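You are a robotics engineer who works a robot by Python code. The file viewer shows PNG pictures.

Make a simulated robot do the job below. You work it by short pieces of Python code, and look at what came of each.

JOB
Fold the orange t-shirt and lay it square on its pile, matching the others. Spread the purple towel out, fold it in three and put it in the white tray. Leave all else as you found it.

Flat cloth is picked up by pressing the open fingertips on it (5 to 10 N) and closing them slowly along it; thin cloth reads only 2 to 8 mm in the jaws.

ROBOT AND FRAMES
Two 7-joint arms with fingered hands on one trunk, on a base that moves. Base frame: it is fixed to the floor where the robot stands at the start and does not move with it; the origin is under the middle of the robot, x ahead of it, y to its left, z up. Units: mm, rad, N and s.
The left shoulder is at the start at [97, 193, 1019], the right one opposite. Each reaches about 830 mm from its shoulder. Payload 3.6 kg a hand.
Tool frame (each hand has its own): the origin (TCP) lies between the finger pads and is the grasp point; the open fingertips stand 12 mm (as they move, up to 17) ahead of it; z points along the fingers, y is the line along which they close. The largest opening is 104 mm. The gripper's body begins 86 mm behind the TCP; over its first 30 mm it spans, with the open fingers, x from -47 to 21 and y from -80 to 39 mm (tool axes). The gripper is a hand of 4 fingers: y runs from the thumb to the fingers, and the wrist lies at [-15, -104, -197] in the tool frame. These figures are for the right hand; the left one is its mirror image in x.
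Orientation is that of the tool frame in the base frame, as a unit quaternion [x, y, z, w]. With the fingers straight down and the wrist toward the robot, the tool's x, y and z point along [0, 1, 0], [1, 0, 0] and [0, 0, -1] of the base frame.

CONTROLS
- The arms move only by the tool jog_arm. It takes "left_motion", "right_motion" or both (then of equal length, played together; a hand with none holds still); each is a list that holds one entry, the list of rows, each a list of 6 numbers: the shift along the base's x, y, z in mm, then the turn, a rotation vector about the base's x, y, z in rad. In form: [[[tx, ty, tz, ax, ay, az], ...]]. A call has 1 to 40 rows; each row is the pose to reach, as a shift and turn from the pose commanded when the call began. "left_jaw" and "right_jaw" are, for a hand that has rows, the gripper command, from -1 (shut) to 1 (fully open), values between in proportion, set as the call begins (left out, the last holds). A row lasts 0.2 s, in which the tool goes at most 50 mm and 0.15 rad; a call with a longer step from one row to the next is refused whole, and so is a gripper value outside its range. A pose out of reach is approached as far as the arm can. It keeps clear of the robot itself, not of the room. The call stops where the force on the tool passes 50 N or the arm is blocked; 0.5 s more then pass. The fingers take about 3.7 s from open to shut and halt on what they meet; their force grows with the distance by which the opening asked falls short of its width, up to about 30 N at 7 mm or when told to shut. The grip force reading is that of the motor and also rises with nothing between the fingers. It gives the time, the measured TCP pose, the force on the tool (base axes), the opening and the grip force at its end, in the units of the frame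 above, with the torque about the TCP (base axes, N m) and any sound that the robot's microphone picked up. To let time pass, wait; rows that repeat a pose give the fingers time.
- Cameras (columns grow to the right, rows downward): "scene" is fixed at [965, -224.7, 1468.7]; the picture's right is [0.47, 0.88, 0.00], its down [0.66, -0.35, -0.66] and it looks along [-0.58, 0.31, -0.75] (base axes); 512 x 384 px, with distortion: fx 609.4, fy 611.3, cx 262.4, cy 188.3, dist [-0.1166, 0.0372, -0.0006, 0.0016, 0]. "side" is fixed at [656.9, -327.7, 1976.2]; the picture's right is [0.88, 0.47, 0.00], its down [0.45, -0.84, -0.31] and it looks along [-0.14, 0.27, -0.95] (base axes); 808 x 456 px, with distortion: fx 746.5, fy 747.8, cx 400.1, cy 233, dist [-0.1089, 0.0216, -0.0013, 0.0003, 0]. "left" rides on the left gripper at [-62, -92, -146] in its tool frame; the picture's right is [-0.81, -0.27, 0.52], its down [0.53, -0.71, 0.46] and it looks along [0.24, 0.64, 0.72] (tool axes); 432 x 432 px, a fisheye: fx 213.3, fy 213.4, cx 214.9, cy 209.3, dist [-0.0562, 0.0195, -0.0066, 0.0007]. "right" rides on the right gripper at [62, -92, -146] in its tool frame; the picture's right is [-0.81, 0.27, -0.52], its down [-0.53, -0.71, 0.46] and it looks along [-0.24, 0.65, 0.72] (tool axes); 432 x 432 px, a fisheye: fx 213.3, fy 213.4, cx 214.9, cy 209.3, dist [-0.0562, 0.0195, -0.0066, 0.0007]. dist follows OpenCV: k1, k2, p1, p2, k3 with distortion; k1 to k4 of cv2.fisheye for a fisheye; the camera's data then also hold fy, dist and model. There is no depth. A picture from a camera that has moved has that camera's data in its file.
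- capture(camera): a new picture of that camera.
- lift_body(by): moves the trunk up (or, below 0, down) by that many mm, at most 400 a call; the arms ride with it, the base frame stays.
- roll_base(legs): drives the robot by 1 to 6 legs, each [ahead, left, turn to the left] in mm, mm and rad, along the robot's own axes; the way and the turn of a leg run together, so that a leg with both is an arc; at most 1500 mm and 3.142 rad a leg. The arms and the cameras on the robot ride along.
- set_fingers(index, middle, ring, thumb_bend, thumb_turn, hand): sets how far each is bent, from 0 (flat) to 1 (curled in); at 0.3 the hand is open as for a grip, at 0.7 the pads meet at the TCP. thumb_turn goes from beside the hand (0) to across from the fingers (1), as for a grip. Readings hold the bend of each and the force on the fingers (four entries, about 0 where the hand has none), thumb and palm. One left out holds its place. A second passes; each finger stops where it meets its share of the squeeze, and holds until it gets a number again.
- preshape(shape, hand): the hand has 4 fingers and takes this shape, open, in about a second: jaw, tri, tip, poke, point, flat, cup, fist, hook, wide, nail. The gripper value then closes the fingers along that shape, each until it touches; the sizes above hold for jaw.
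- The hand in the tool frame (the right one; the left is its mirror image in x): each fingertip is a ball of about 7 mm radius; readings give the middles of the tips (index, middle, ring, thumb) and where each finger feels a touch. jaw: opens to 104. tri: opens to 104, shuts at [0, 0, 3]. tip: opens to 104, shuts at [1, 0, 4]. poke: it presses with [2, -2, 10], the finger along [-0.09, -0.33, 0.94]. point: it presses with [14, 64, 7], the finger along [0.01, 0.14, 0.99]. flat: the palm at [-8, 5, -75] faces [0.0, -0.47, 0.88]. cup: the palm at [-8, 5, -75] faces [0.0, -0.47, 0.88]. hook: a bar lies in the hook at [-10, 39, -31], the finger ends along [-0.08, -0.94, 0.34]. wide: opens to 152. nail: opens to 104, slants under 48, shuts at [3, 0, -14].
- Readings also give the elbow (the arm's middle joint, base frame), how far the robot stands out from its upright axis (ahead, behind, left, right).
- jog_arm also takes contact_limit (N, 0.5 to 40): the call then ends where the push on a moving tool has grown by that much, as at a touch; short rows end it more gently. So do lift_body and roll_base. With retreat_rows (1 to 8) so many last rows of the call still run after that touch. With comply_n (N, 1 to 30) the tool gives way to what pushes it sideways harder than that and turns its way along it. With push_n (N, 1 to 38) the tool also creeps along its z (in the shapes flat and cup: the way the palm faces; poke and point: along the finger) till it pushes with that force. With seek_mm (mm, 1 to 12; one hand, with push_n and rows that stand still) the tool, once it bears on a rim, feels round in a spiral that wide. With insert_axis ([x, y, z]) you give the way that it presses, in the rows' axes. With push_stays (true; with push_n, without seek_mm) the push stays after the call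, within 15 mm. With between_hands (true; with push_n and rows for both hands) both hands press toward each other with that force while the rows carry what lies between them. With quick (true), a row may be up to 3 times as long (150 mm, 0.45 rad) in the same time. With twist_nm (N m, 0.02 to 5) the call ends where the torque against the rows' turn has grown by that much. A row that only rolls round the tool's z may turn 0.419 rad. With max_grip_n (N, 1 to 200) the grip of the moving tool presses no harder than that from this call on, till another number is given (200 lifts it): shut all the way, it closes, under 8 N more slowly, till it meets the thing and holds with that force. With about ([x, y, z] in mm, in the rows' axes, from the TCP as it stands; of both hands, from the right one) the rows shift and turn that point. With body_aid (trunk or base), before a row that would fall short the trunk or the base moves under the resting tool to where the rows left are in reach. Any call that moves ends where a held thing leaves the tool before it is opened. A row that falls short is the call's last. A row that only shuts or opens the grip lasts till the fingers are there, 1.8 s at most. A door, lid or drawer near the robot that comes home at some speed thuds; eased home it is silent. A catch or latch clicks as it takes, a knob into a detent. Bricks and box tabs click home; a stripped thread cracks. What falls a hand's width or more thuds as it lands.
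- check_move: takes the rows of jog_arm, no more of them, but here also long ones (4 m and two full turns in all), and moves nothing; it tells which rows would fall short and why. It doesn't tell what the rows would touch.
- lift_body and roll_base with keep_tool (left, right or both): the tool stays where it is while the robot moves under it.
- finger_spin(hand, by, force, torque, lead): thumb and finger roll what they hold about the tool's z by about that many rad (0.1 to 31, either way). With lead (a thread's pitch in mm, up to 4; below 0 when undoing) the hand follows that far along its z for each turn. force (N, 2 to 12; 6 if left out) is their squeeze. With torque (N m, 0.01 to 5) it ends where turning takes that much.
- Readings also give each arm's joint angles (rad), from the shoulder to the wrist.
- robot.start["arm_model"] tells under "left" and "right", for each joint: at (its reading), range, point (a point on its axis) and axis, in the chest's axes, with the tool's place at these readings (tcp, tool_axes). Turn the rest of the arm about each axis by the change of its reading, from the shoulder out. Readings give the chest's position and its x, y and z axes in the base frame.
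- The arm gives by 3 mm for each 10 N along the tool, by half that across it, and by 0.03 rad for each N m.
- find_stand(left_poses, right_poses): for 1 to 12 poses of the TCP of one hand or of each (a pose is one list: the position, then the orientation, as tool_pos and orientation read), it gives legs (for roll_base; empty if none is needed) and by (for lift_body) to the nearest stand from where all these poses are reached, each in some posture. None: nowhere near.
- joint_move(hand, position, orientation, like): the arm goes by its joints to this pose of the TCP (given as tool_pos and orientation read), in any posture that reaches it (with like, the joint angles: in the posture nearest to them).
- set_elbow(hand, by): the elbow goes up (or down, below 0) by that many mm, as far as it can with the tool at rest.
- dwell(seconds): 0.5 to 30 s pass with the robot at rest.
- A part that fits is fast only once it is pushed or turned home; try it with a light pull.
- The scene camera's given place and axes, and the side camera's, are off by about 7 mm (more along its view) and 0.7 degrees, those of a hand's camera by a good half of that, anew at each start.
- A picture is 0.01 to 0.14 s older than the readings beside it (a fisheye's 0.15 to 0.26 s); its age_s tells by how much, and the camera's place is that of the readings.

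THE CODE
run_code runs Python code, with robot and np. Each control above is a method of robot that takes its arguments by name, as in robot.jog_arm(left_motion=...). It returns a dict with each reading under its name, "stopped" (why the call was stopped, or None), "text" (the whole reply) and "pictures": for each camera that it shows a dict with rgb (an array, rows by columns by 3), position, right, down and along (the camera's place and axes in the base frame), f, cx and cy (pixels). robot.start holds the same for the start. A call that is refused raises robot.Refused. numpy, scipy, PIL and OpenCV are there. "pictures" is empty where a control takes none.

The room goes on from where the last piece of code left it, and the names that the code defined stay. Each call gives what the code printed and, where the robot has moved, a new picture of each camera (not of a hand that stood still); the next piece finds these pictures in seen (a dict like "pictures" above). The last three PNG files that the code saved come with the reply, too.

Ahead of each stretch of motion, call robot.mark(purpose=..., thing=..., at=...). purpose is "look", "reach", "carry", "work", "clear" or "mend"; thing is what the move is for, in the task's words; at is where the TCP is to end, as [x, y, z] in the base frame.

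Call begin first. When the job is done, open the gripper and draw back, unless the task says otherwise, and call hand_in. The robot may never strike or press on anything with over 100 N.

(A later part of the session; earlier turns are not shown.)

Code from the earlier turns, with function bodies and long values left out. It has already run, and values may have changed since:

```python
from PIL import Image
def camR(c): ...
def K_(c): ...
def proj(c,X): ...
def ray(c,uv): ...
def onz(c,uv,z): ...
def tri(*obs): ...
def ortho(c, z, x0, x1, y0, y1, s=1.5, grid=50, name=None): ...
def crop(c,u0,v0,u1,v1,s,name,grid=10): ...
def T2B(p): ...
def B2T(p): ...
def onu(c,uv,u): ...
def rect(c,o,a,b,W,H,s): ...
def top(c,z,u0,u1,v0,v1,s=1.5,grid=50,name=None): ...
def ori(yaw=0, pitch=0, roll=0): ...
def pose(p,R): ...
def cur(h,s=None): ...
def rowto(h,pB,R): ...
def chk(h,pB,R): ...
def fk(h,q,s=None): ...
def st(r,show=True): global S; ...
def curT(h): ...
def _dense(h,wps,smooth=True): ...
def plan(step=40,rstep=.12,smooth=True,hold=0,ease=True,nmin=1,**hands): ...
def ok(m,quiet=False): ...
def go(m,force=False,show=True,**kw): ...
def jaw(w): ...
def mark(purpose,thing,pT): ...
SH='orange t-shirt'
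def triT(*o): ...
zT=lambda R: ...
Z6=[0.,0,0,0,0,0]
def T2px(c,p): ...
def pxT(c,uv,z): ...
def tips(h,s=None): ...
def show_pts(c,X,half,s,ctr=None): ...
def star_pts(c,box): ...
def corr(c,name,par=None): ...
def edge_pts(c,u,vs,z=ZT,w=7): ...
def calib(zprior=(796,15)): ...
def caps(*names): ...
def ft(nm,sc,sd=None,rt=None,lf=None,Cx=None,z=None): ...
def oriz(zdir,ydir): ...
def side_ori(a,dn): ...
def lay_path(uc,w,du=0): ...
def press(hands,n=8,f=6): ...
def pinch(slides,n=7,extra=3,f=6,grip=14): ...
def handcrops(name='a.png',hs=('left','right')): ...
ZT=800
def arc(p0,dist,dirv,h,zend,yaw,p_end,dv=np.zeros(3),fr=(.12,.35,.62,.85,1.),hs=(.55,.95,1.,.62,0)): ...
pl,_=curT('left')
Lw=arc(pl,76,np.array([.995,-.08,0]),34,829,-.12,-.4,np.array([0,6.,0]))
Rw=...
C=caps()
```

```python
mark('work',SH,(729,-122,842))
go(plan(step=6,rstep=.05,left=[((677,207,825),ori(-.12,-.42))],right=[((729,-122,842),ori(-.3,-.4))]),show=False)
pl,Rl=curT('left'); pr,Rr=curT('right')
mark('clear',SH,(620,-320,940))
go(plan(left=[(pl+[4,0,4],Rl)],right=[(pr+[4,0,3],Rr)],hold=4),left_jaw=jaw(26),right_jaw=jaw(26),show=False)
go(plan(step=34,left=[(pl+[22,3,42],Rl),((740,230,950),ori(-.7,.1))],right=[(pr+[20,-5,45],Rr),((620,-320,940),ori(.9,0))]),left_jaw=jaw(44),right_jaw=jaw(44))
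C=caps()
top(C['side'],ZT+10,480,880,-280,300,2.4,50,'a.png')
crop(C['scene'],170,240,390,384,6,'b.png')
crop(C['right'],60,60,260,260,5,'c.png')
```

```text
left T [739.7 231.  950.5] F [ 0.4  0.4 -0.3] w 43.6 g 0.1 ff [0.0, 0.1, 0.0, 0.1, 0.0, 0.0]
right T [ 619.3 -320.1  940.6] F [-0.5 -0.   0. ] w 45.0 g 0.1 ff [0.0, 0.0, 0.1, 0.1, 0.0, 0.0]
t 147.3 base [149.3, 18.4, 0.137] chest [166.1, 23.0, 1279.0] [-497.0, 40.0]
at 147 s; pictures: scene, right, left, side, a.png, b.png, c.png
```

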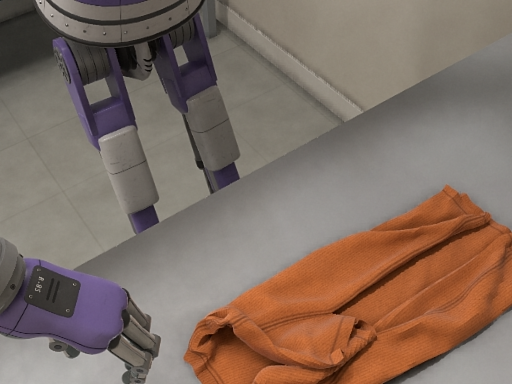

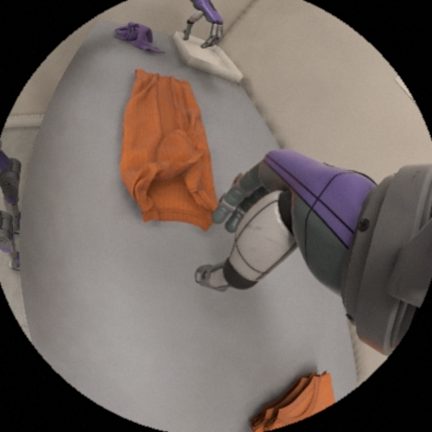

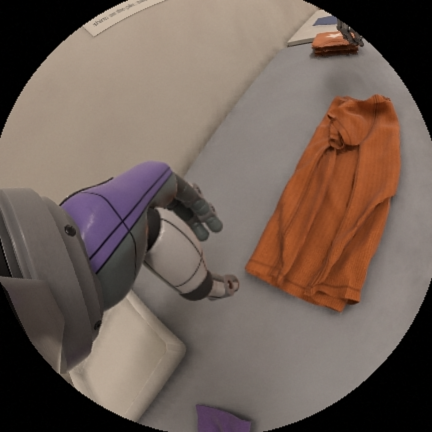

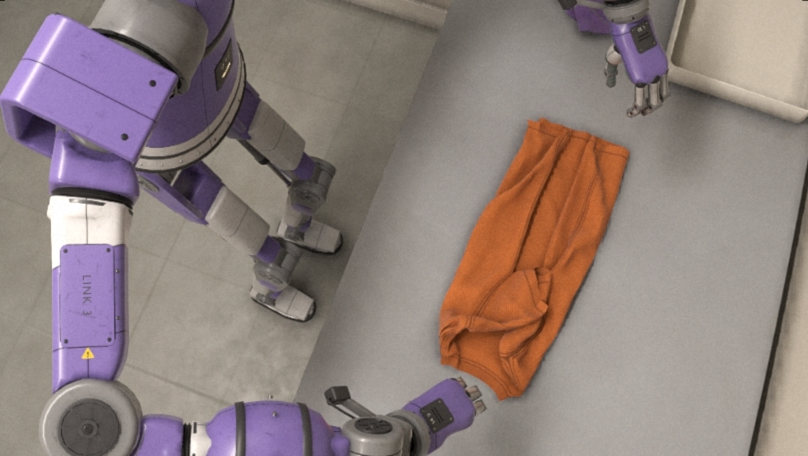

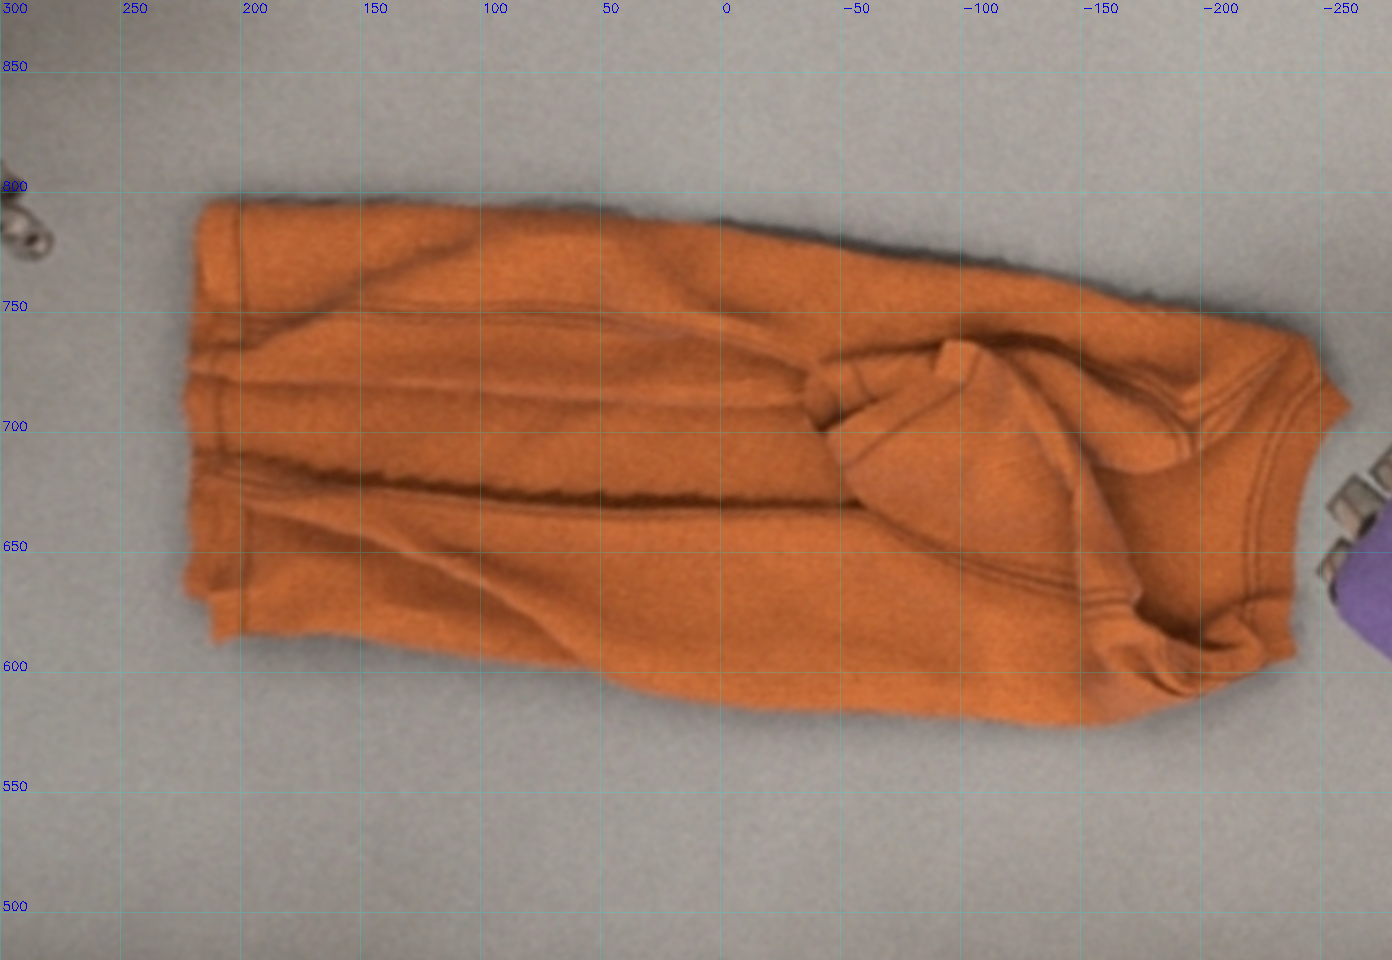

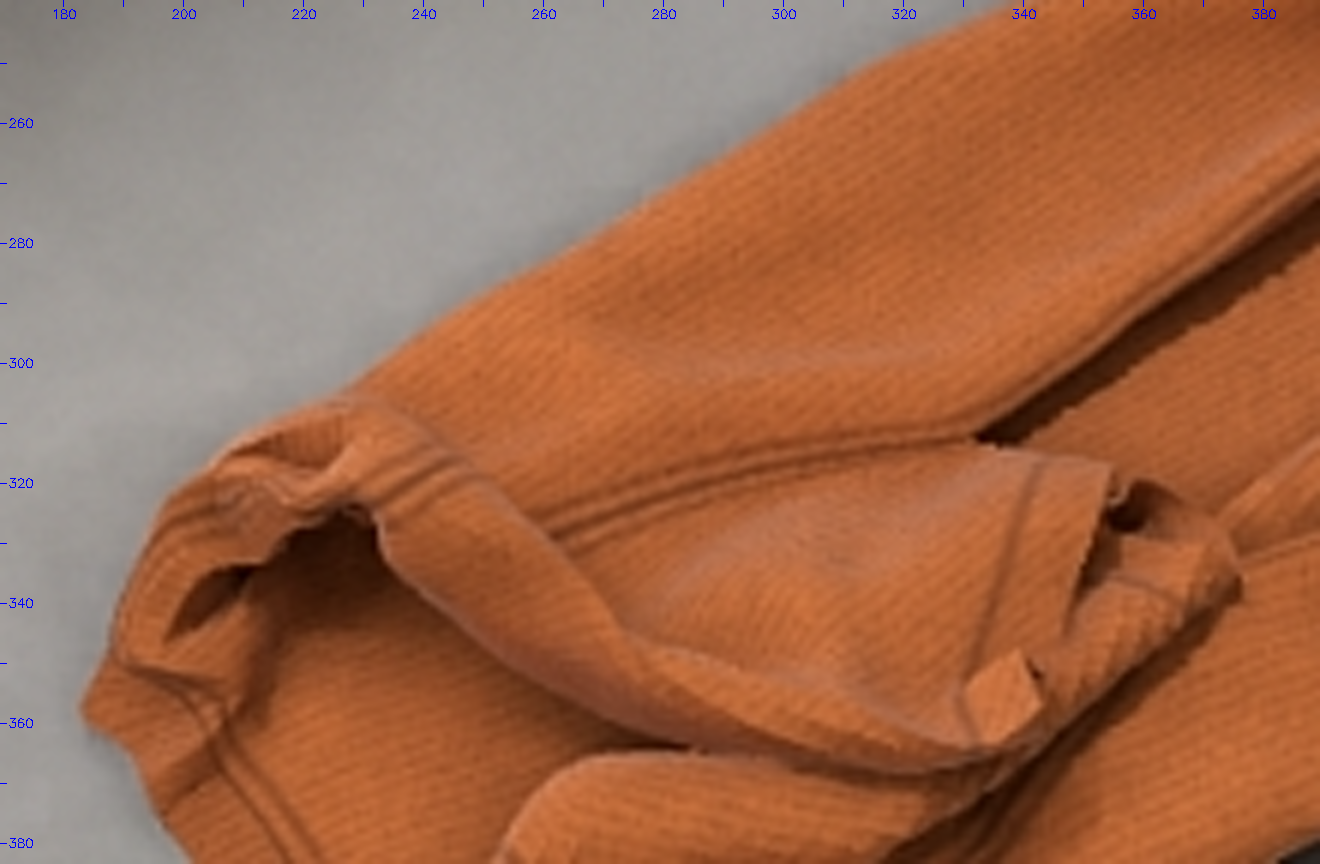

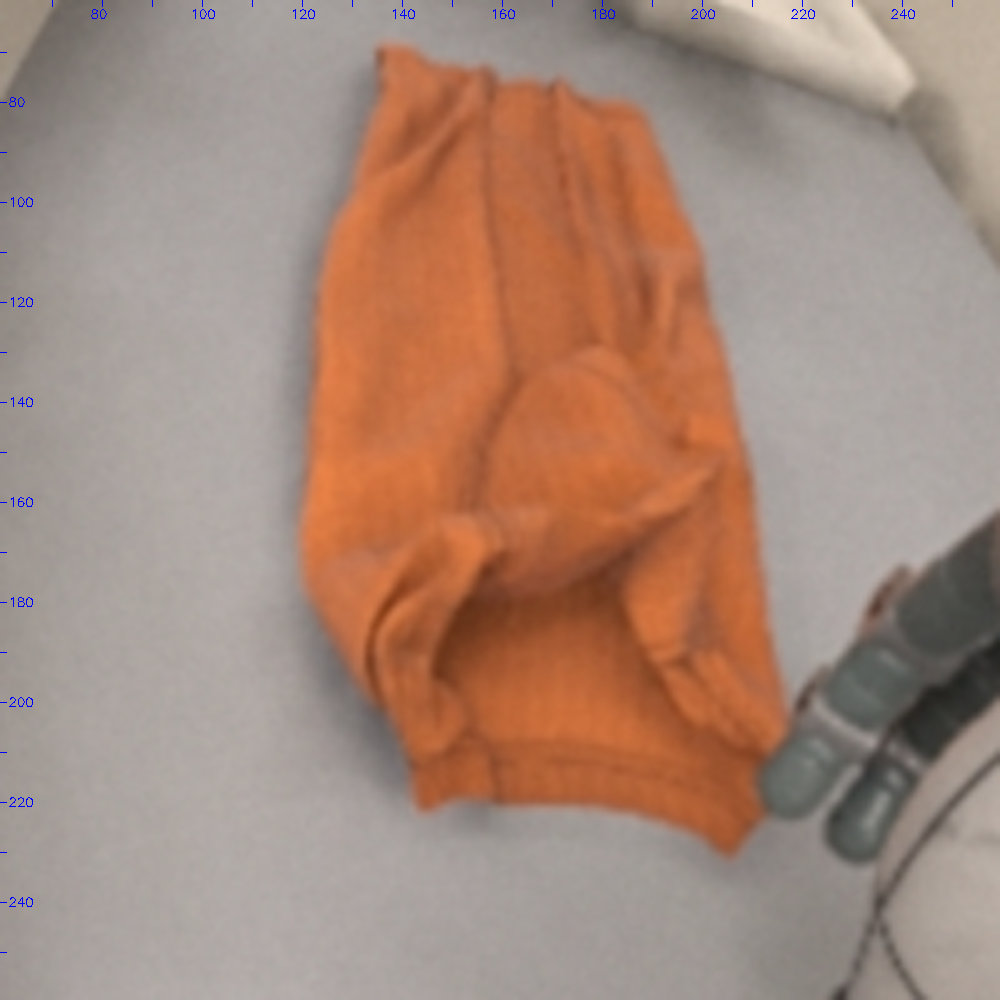

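```python
zz=ZT+10
print('crest',triT((C['scene'],(207,319)),(C['side'],T2px(C['side'],(597,-195,zz))),(C['right'],(138,192))))
print('S',triT((C['scene'],(232,324)),(C['side'],T2px(C['side'],(628,-172,zz))),(C['right'],(158,168))))
print('far corner',triT((C['side'],T2px(C['side'],(738,-240,zz))),(C['right'],(215,209))))
mark('reach',SH,(598,-197,822))
st(robot.lift_body(by=-130,keep_tool='both'))
RL=ori(-1.2,0); RR=ori(1.1,0)
gL=np.array([731,-236,826.]); gR=np.array([597,-196,822.])
def half(pl,pr,tl,tr,H=180):
    fr=(.08,.27,.52,.78,.94,1.); hs=(.42,.85,1.,.72,.28,0)
    Lw=[];Rw=[]
    for f,k in zip(fr,hs):
        a=pl+(tl-pl)*f; b=pr+(tr-pr)*f
        w=min(1,f*2.5); sep=((pl-pr)*(1-w)+(tl-tr)*w); mid=(a+b)/2
        a=mid+sep/2+[0,0,H*k]; b=mid-sep/2+[0,0,H*k]
        Lw.append((a,ori(-1.2-.15*f,.45*f))); Rw.append((b,ori(1.1+.15*f,-.3*f)))
    return Lw,Rw
Lw,Rw=half(np.array([725,-219,814.]),gR,np.array([775,199,842.]),np.array([626,203,842.]))
m=plan(step=48,rstep=.14,left=[(gL+[0,30,70],RL),(gL,RL)]+Lw,right=[(gR+[0,-15,55],RR),(gR,RR)]+Rw); ok(m)
```

```text
crest (array([ 595.4, -197.6,  827.1]), [5.0, 1.7, 4.0])
S (array([ 625.5, -178.3,  850.2]), [1.4, 2.6, 4.0])
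far corner (array([ 734.5, -233.9,  814.3]), [7.5, 7.5])
left T [740.1 230.7 951.3] F [0.1 0.2 0.1] w 43.6 g 0.0 ff [0.0, 0.0, 0.0, 0.0, 0.0, 0.0]
right T [ 620.2 -319.9  941.6] F [-0.3  0.  -0.2] w 45.0 g 0.0 ff [0.0, 0.1, 0.1, 0.1, 0.0, 0.1]
t 149.8 base [149.3, 18.4, 0.137] chest [209.4, 29.0, 1144.3] [-367.0, 170.0]
CHECK: 25 rows ['every row is in reach']
at 150 s; pictures: scene, side
```

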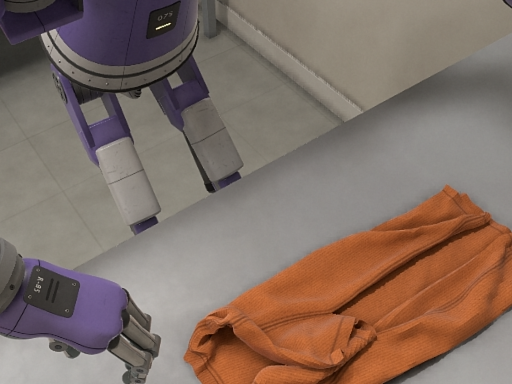

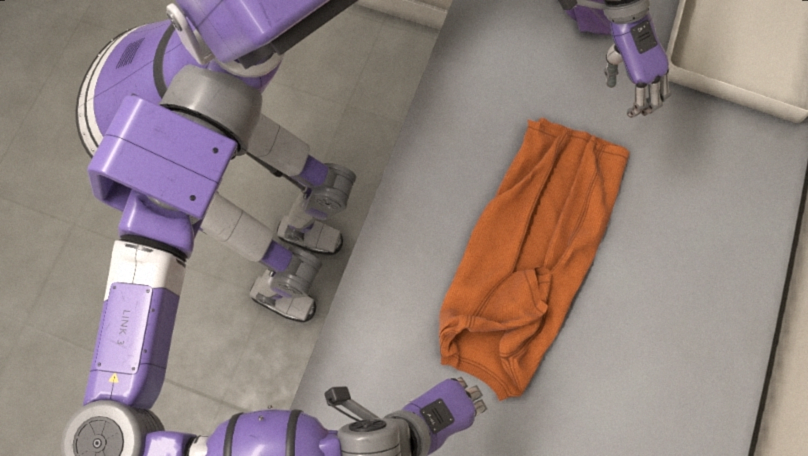

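```python
RR=ori(.95,0); gR=np.array([598,-198,822.]); gL=np.array([730,-235,826.])
m=plan(step=40,rstep=.12,left=[((745,-120,925),ori(-1.1,.05)),(gL+[0,5,50],RL),(gL,RL)],right=[((605,-260,905),ori(.92,0)),(gR+[0,-5,50],RR),(gR,RR)])
go(m,left_jaw=jaw(40),right_jaw=jaw(40))
handcrops();
```

```text
left T [ 729.5 -235.2  824.9] F [0.  0.2 0.1] w 40.0 g 0.1 ff [0.1, 0.0, 0.1, 0.0, 0.0, 0.1]
right T [ 597.6 -197.9  820.9] F [-0.3 -0.2  0.4] w 39.6 g 0.0 ff [0.0, 0.0, 0.0, 0.1, 0.0, 0.0]
t 153.2 base [149.3, 18.3, 0.137] chest [209.4, 29.0, 1143.6] [-367.0, 170.0]
at 153 s; pictures: scene, right, left, side, a.png
```

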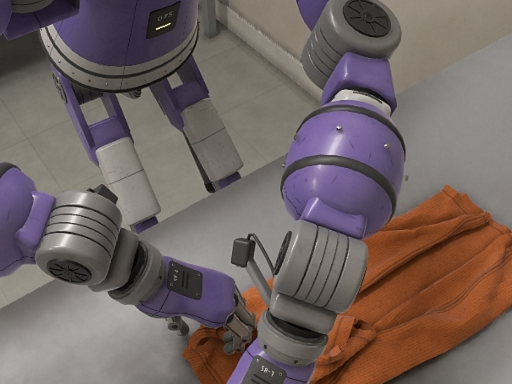

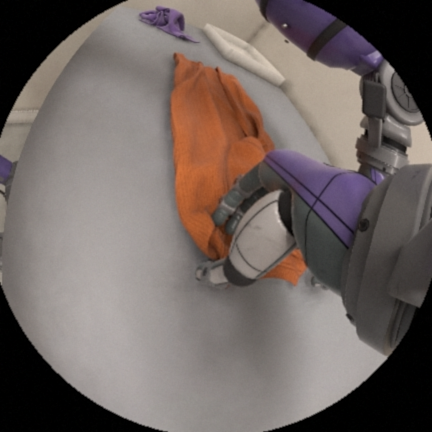

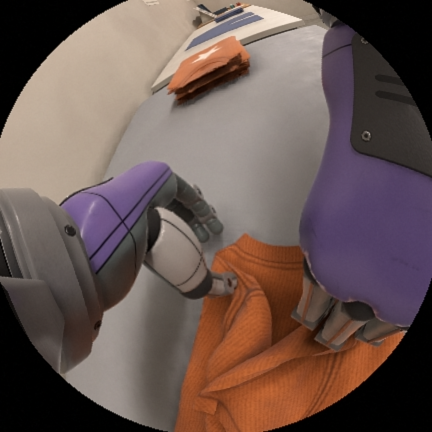

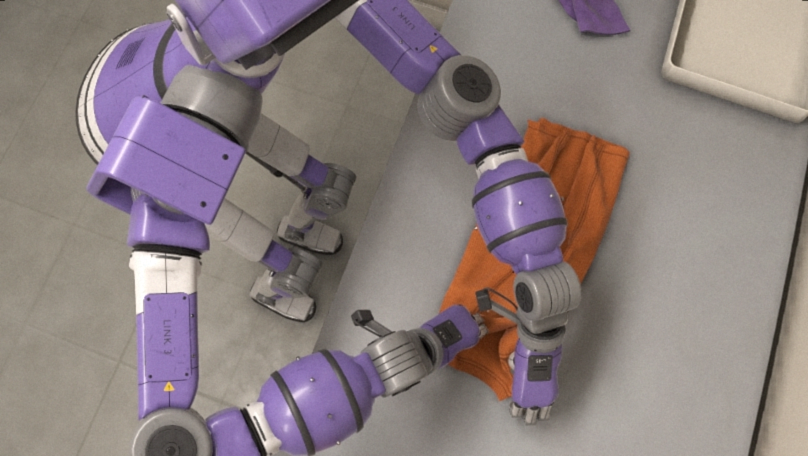

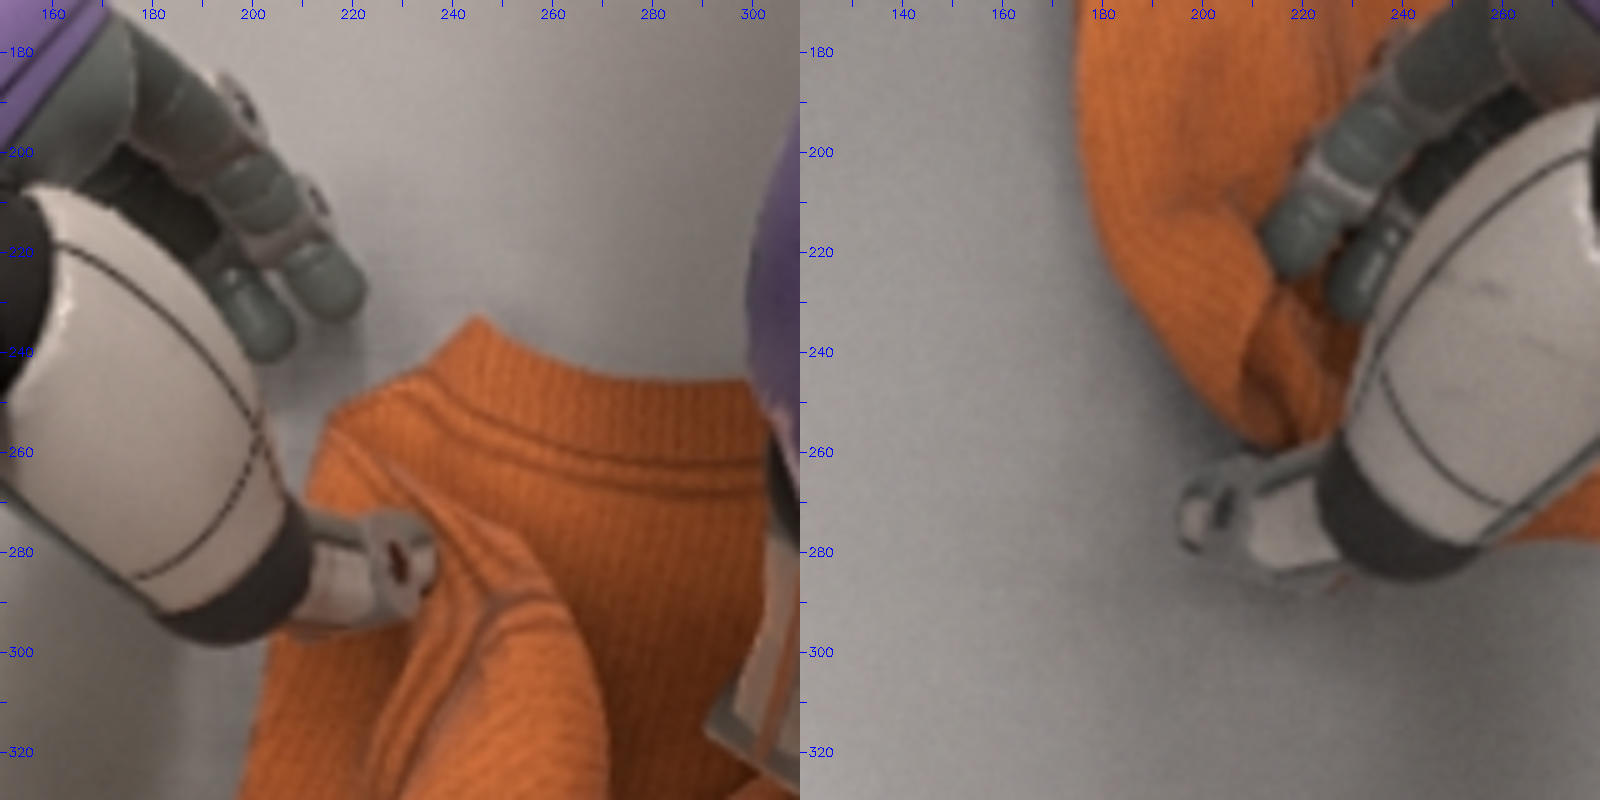

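```python
mark('work',SH,(724,-219,814))
press(['left'],n=7)
dB=T2B(-16*np.array([np.cos(-1.2),np.sin(-1.2),0]))
r=st(robot.jog_arm(left_motion=[[[float(x) for x in dB*min(1,(i+1)/7)]+[0.,0.,0.] for i in range(11)]],right_motion=[[Z6]*11],left_jaw=-1,right_jaw=-1,max_grip_n=14))
print(r['left_fingertips'],r['right_fingertips'])
handcrops();
```

```text
left T [ 729.3 -235.7  814.4] F [-0.   0.6  5.7] w 40.8 g 0.0 ff [0.0, 0.0, 0.1, 0.0, 0.0, 0.0]
right T [ 597.3 -198.   821. ] F [-0.2 -0.3  0.1] w 39.6 g 0.0 ff [0.0, 0.0, 0.0, 0.1, 0.0, 0.0]
t 154.8 base [149.3, 18.4, 0.137] chest [209.0, 29.1, 1143.6] [-367.0, 170.0]
left T [ 723.4 -221.   814.9] F [-0.5  0.4  5.1] w 0.0 g 14.1 ff [0.0, 0.0, 0.0, 0.0, 0.0, 0.0]
right T [ 597.2 -197.8  821.3] F [-0.3  0.1  1.2] w 0.0 g 13.7 ff [0.0, 0.0, 0.0, 0.1, 0.1, 0.1]
t 157.4 base [149.3, 18.4, 0.137] chest [209.0, 29.1, 1143.6] [-367.0, 170.0]
[[-5.1, 1.8, 4.5], [10.4, 3.2, 4.2], [27.6, 0.0, 0.6], [1.0, -10.8, 2.9]] [[4.9, 8.7, 5.8], [-10.9, 5.4, 5.8], [-26.9, -0.1, -0.1], [-0.2, -6.3, 4.8]]
at 158 s; pictures: scene, right, left, side, a.png
```

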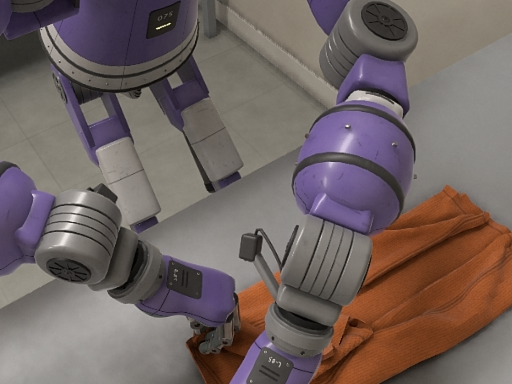

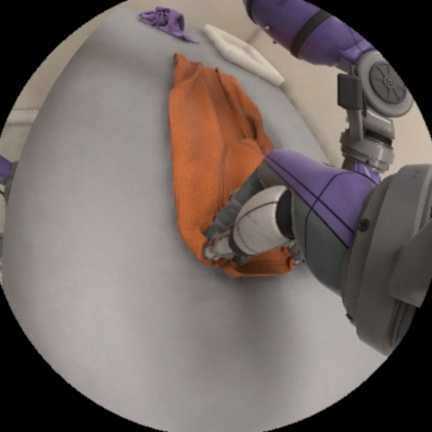

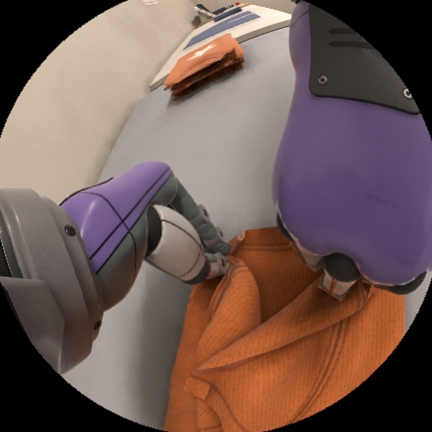

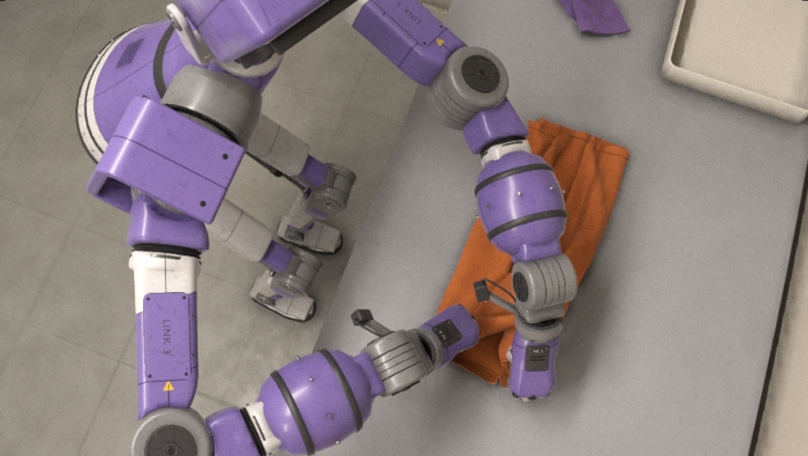

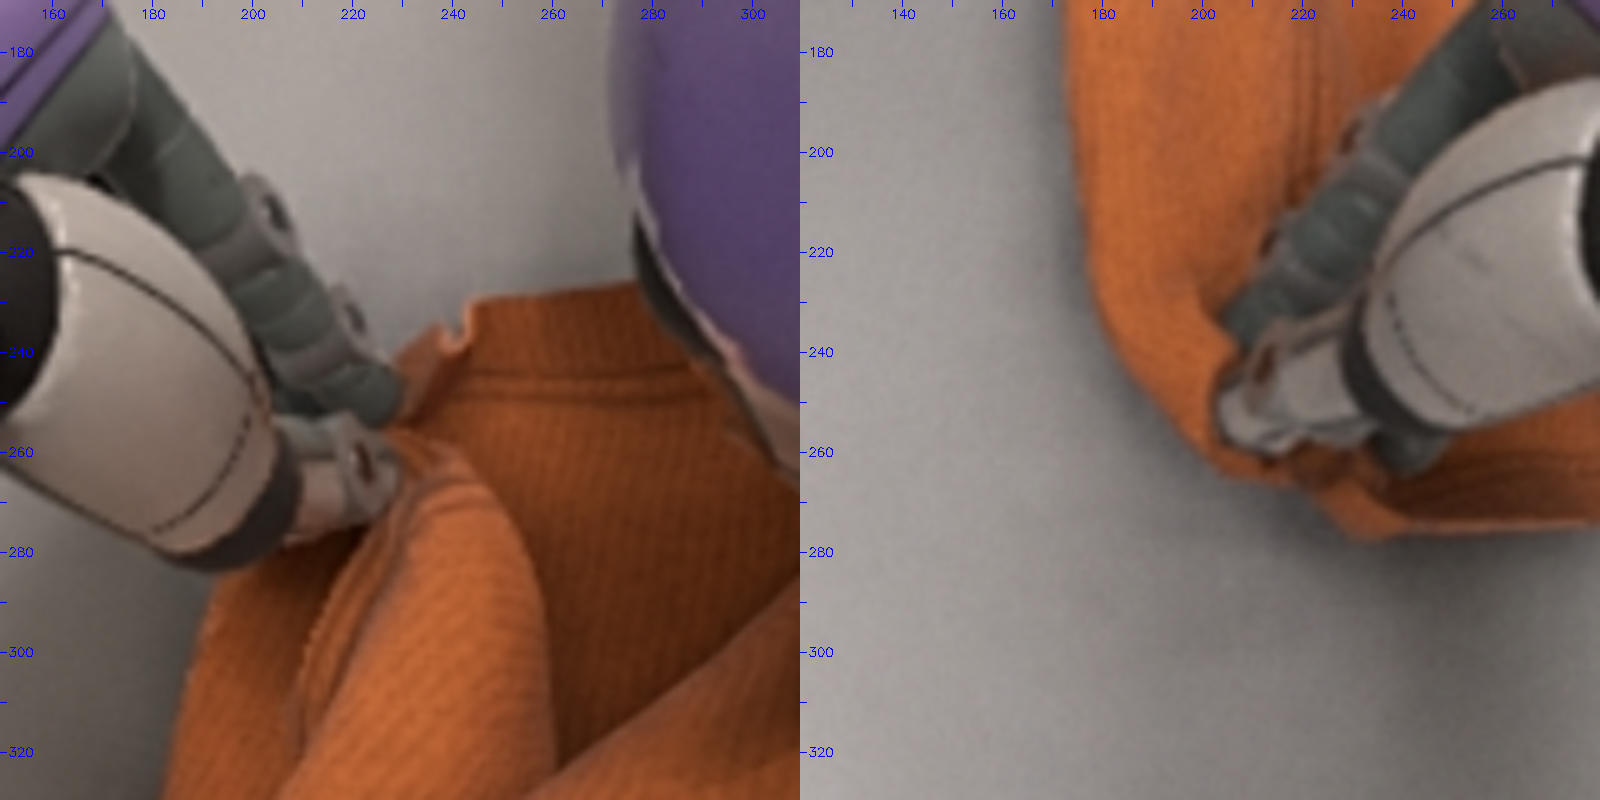

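```python
pl,_=curT('left'); pr,_=curT('right')
tl=np.array([772,192,852.]); tr=np.array([628,197,852.])
def half(pl,pr,tl,tr,H=165):
    fr=(.08,.27,.52,.78,.94,1.); hs=(.42,.85,1.,.72,.26,0)
    Lw=[];Rw=[]
    for f,k in zip(fr,hs):
        a=pl+(tl-pl)*f; b=pr+(tr-pr)*f
        w=min(1,f*2.2); sep=((pl-pr)*(1-w)+(tl-tr)*w); mid=(a+b)/2
        a=mid+sep/2+[0,0,H*k]; b=mid-sep/2+[0,0,H*k]
        Lw.append((a,ori(-1.2-.15*f,.45*f))); Rw.append((b,ori(.95+.25*f,-.3*f)))
    return Lw,Rw
Lw,Rw=half(pl,pr,tl,tr)
mark('work',SH,tr)
go(plan(step=24,rstep=.08,left=Lw,right=Rw))
C=caps()
top(C['side'],ZT+25,520,880,-120,300,3,50,'a.png')
top(C['scene'],ZT+25,520,880,-120,300,3,50,'b.png')
handcrops('c.png');
```

```text
left T [772.  192.5 849. ] F [-0.2 -0.2  0.6] w 0.0 g 13.7 ff [0.0, 0.0, 0.0, 0.0, 0.1, 0.0]
right T [628.3 196.5 851. ] F [-0.  -0.3  0.1] w 0.0 g 14.3 ff [0.0, 0.1, 0.0, 0.0, 0.0, 0.0]
t 163.3 base [149.3, 18.4, 0.137] chest [209.5, 29.0, 1143.5] [-367.0, 170.0]
at 165 s; pictures: scene, right, left, side, a.png, b.png, c.png
```

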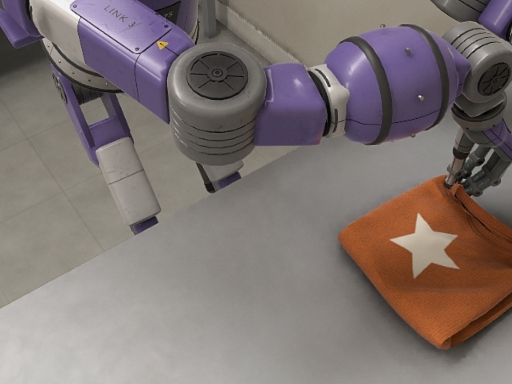

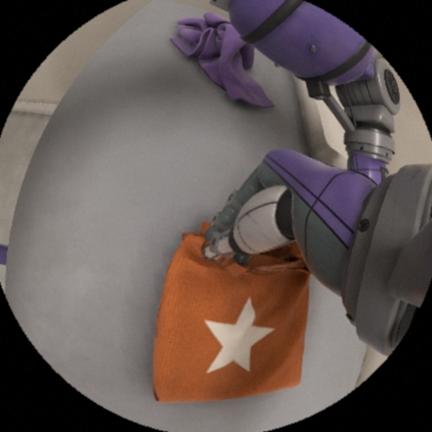

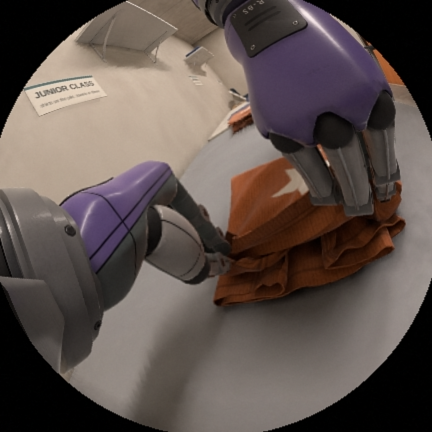

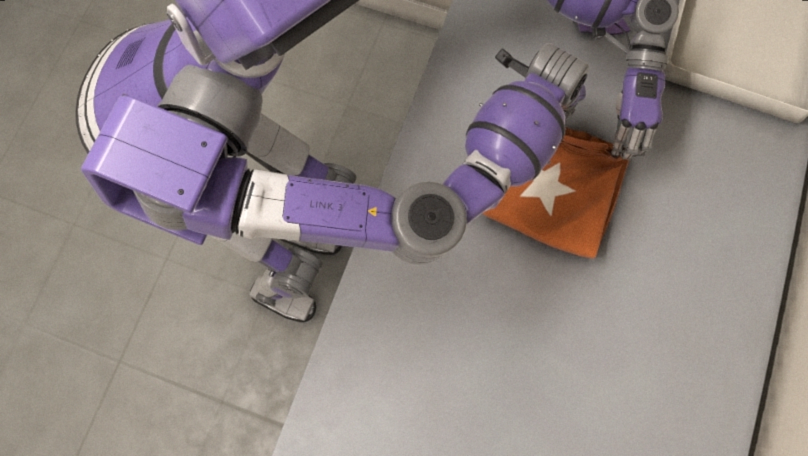

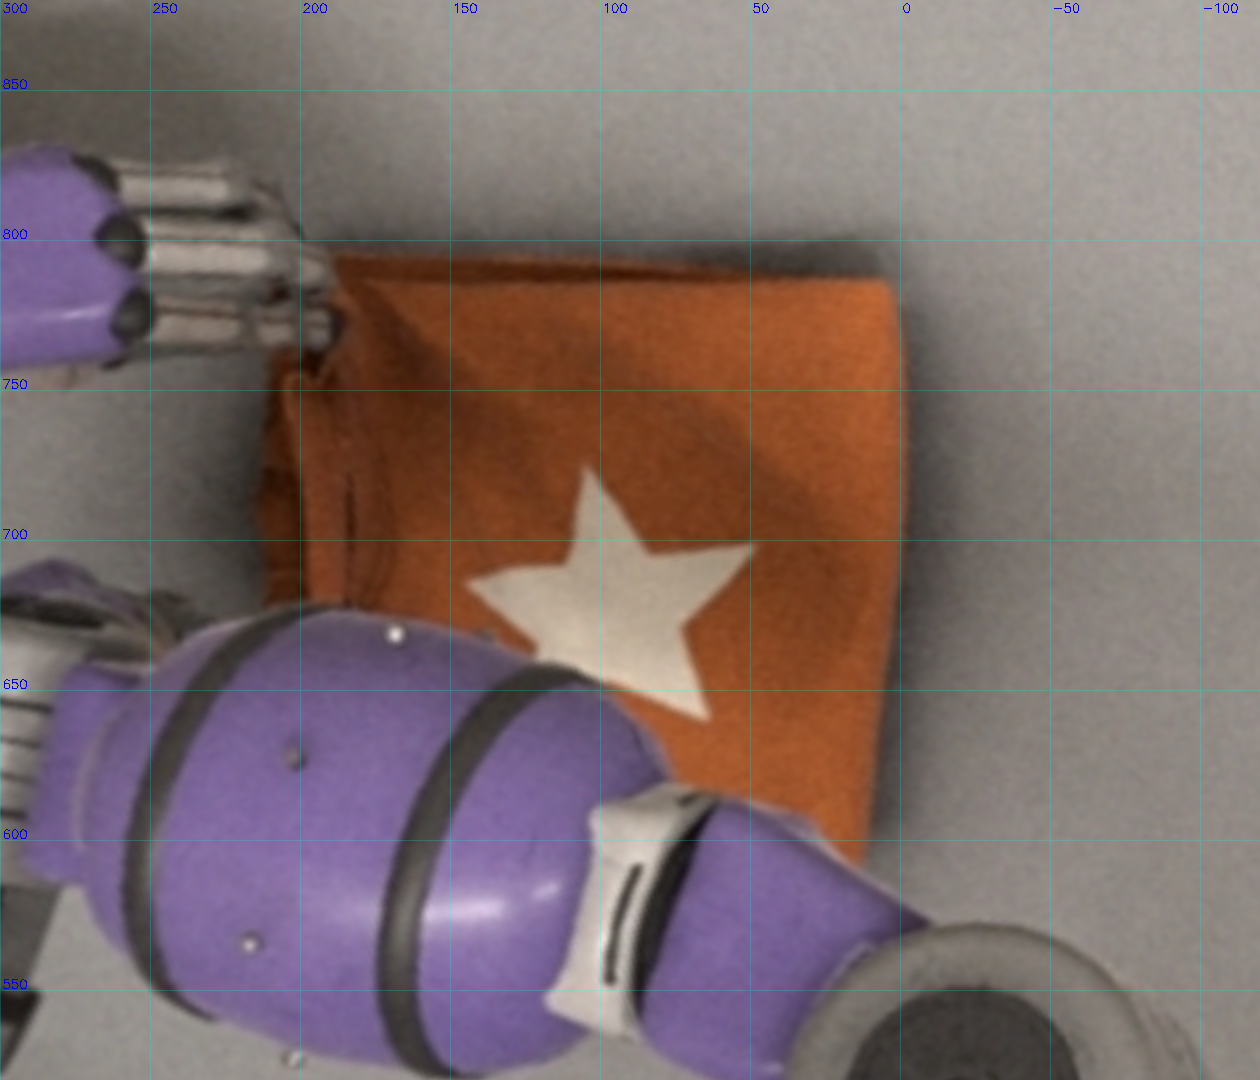

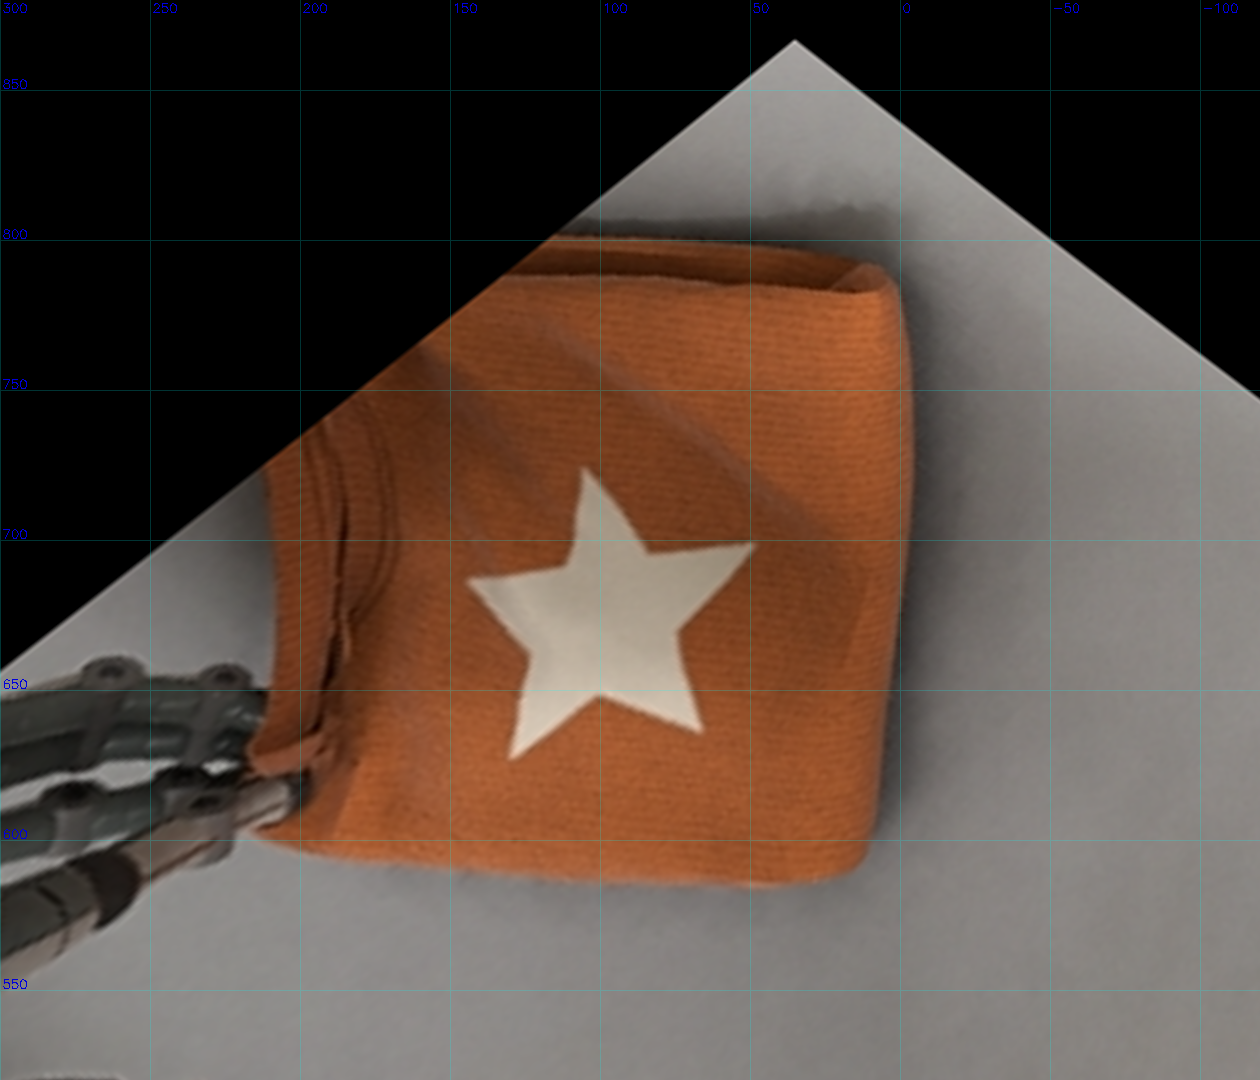

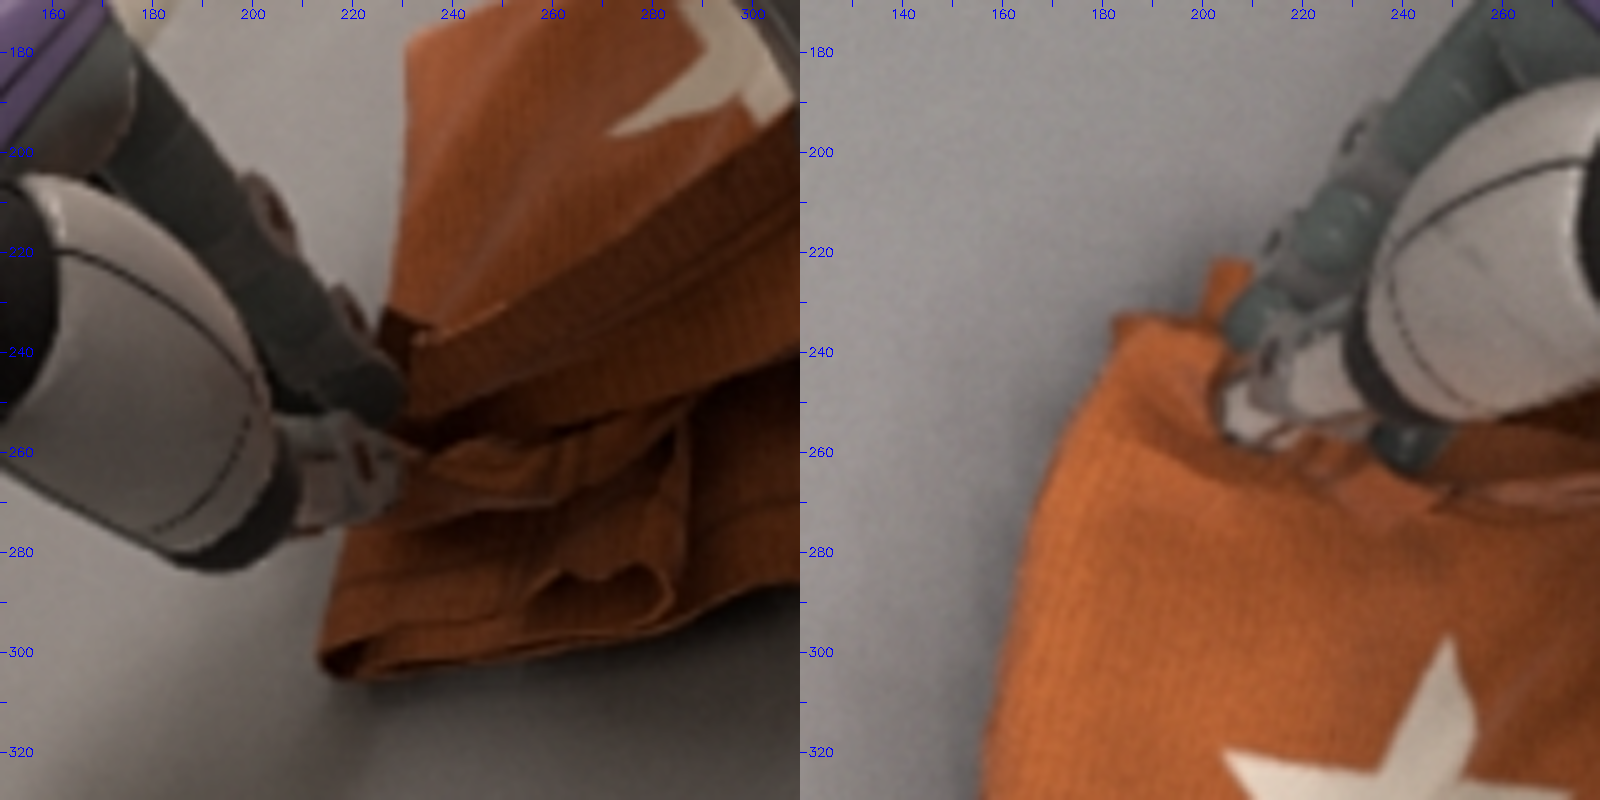

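```python
mark('work',SH,(631,201,836))
go(plan(step=8,rstep=.05,left=[((775,203,832),ori(-1.35,.55))],right=[((631,201,836),ori(1.2,-.36))]))
pl,Rl=curT('left'); pr,Rr=curT('right')
mark('clear',SH,(560,60,960))
go(plan(left=[(pl+[0,4,5],Rl)],right=[(pr+[0,4,4],Rr)],hold=4),left_jaw=jaw(28),right_jaw=jaw(28),show=False)
m=plan(step=30,left=[(pl+[0,30,32],Rl),((790,290,905),ori(-1.45,.15))],right=[(pr+[0,24,36],Rr),((600,290,915),ori(1.35,-.05))])
go(m,left_jaw=jaw(56),right_jaw=jaw(56))
C=caps()
top(C['side'],ZT+22,520,880,-120,300,3,50,'a.png')
top(C['scene'],ZT+22,520,880,-120,300,3,50,'b.png')
crop(C['left'],190,130,410,330,6,'c.png')
```

```text
left T [775.7 203.1 832.2] F [-0.  -0.1  1. ] w 0.0 g 13.7 ff [0.0, 0.0, 0.1, 0.1, 0.0, 0.0]
right T [631.3 201.  836.5] F [0.1 0.1 0.7] w 0.0 g 14.0 ff [0.0, 0.1, 0.1, 0.0, 0.1, 0.0]
t 166.6 base [149.3, 18.3, 0.137] chest [209.6, 28.8, 1143.5] [-367.0, 170.0]
CHECK: 6 rows ['left hand would fall short: row 6 (row 6: the arm is stretched; short by 9.0 mm and 0.052 rad; the last pose is in reach with the trunk moved by -50.0 mm; with body_aid the robot looks for a place from which the rows are in reach)']
Traceback (most recent call last):
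  File "code64", line 8, in <module>
    go(m,left_jaw=jaw(56),right_jaw=jaw(56))
    ~~^^^^^^^^^^^^^^^^^^^^^^^^^^^^^^^^^^^^^^
  File "code10", line 48, in go
    if not force and not ok(m,True): raise RuntimeError('not in reach')
                                     ^^^^^^^^^^^^^^^^^^^^^^^^^^^^^^^^^^
RuntimeError: not in reach
at 168 s; pictures: scene, right, left, side
```

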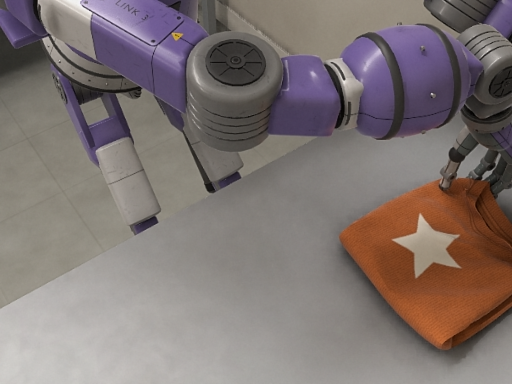

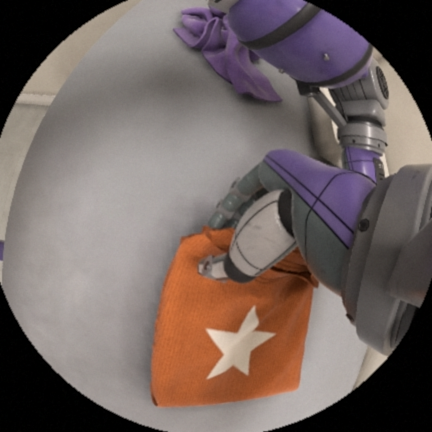

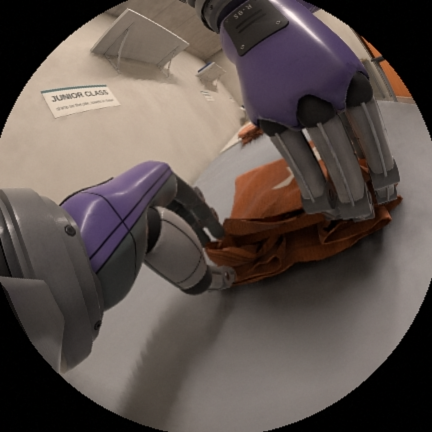

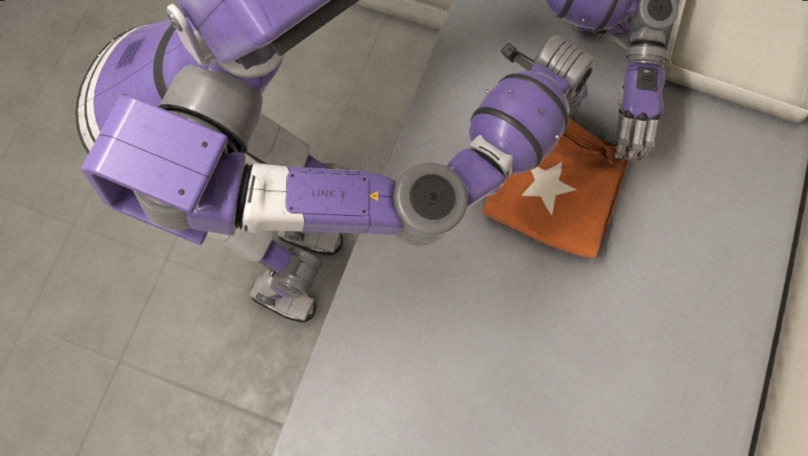

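```python
pl,Rl=curT('left'); pr,Rr=curT('right')
mark('clear',SH,(625,260,895))
m=plan(step=22,left=[(pl+[0,26,28],Rl),((772,262,890),ori(-1.45,.25))],right=[(pr+[0,22,32],Rr),((625,260,895),ori(1.35,-.05))])
go(m,left_jaw=jaw(56),right_jaw=jaw(56))
C=caps()
Image.fromarray(np.hstack([top(C['side'],ZT+22,540,840,-50,280,2.7,50),top(C['scene'],ZT+22,540,840,-50,280,2.7,50)])).save('a.png')
top(C['right'],ZT+22,540,840,-50,280,3,50,'b.png')
crop(C['left'],190,130,410,330,6,'c.png')
```

```text
left T [771.7 262.3 890.6] F [0.2 0.2 0. ] w 54.1 g 0.1 ff [0.0, 0.1, 0.0, 0.0, 0.0, 0.0]
right T [625.  260.5 895.1] F [-0.3  0.1 -0.2] w 54.7 g 0.1 ff [0.2, 0.0, 0.0, 0.0, 0.0, 0.1]
t 169.8 base [149.3, 18.4, 0.137] chest [209.5, 29.1, 1143.1] [-367.0, 170.0]
at 170 s; pictures: scene, right, left, side, a.png, b.png, c.png
```

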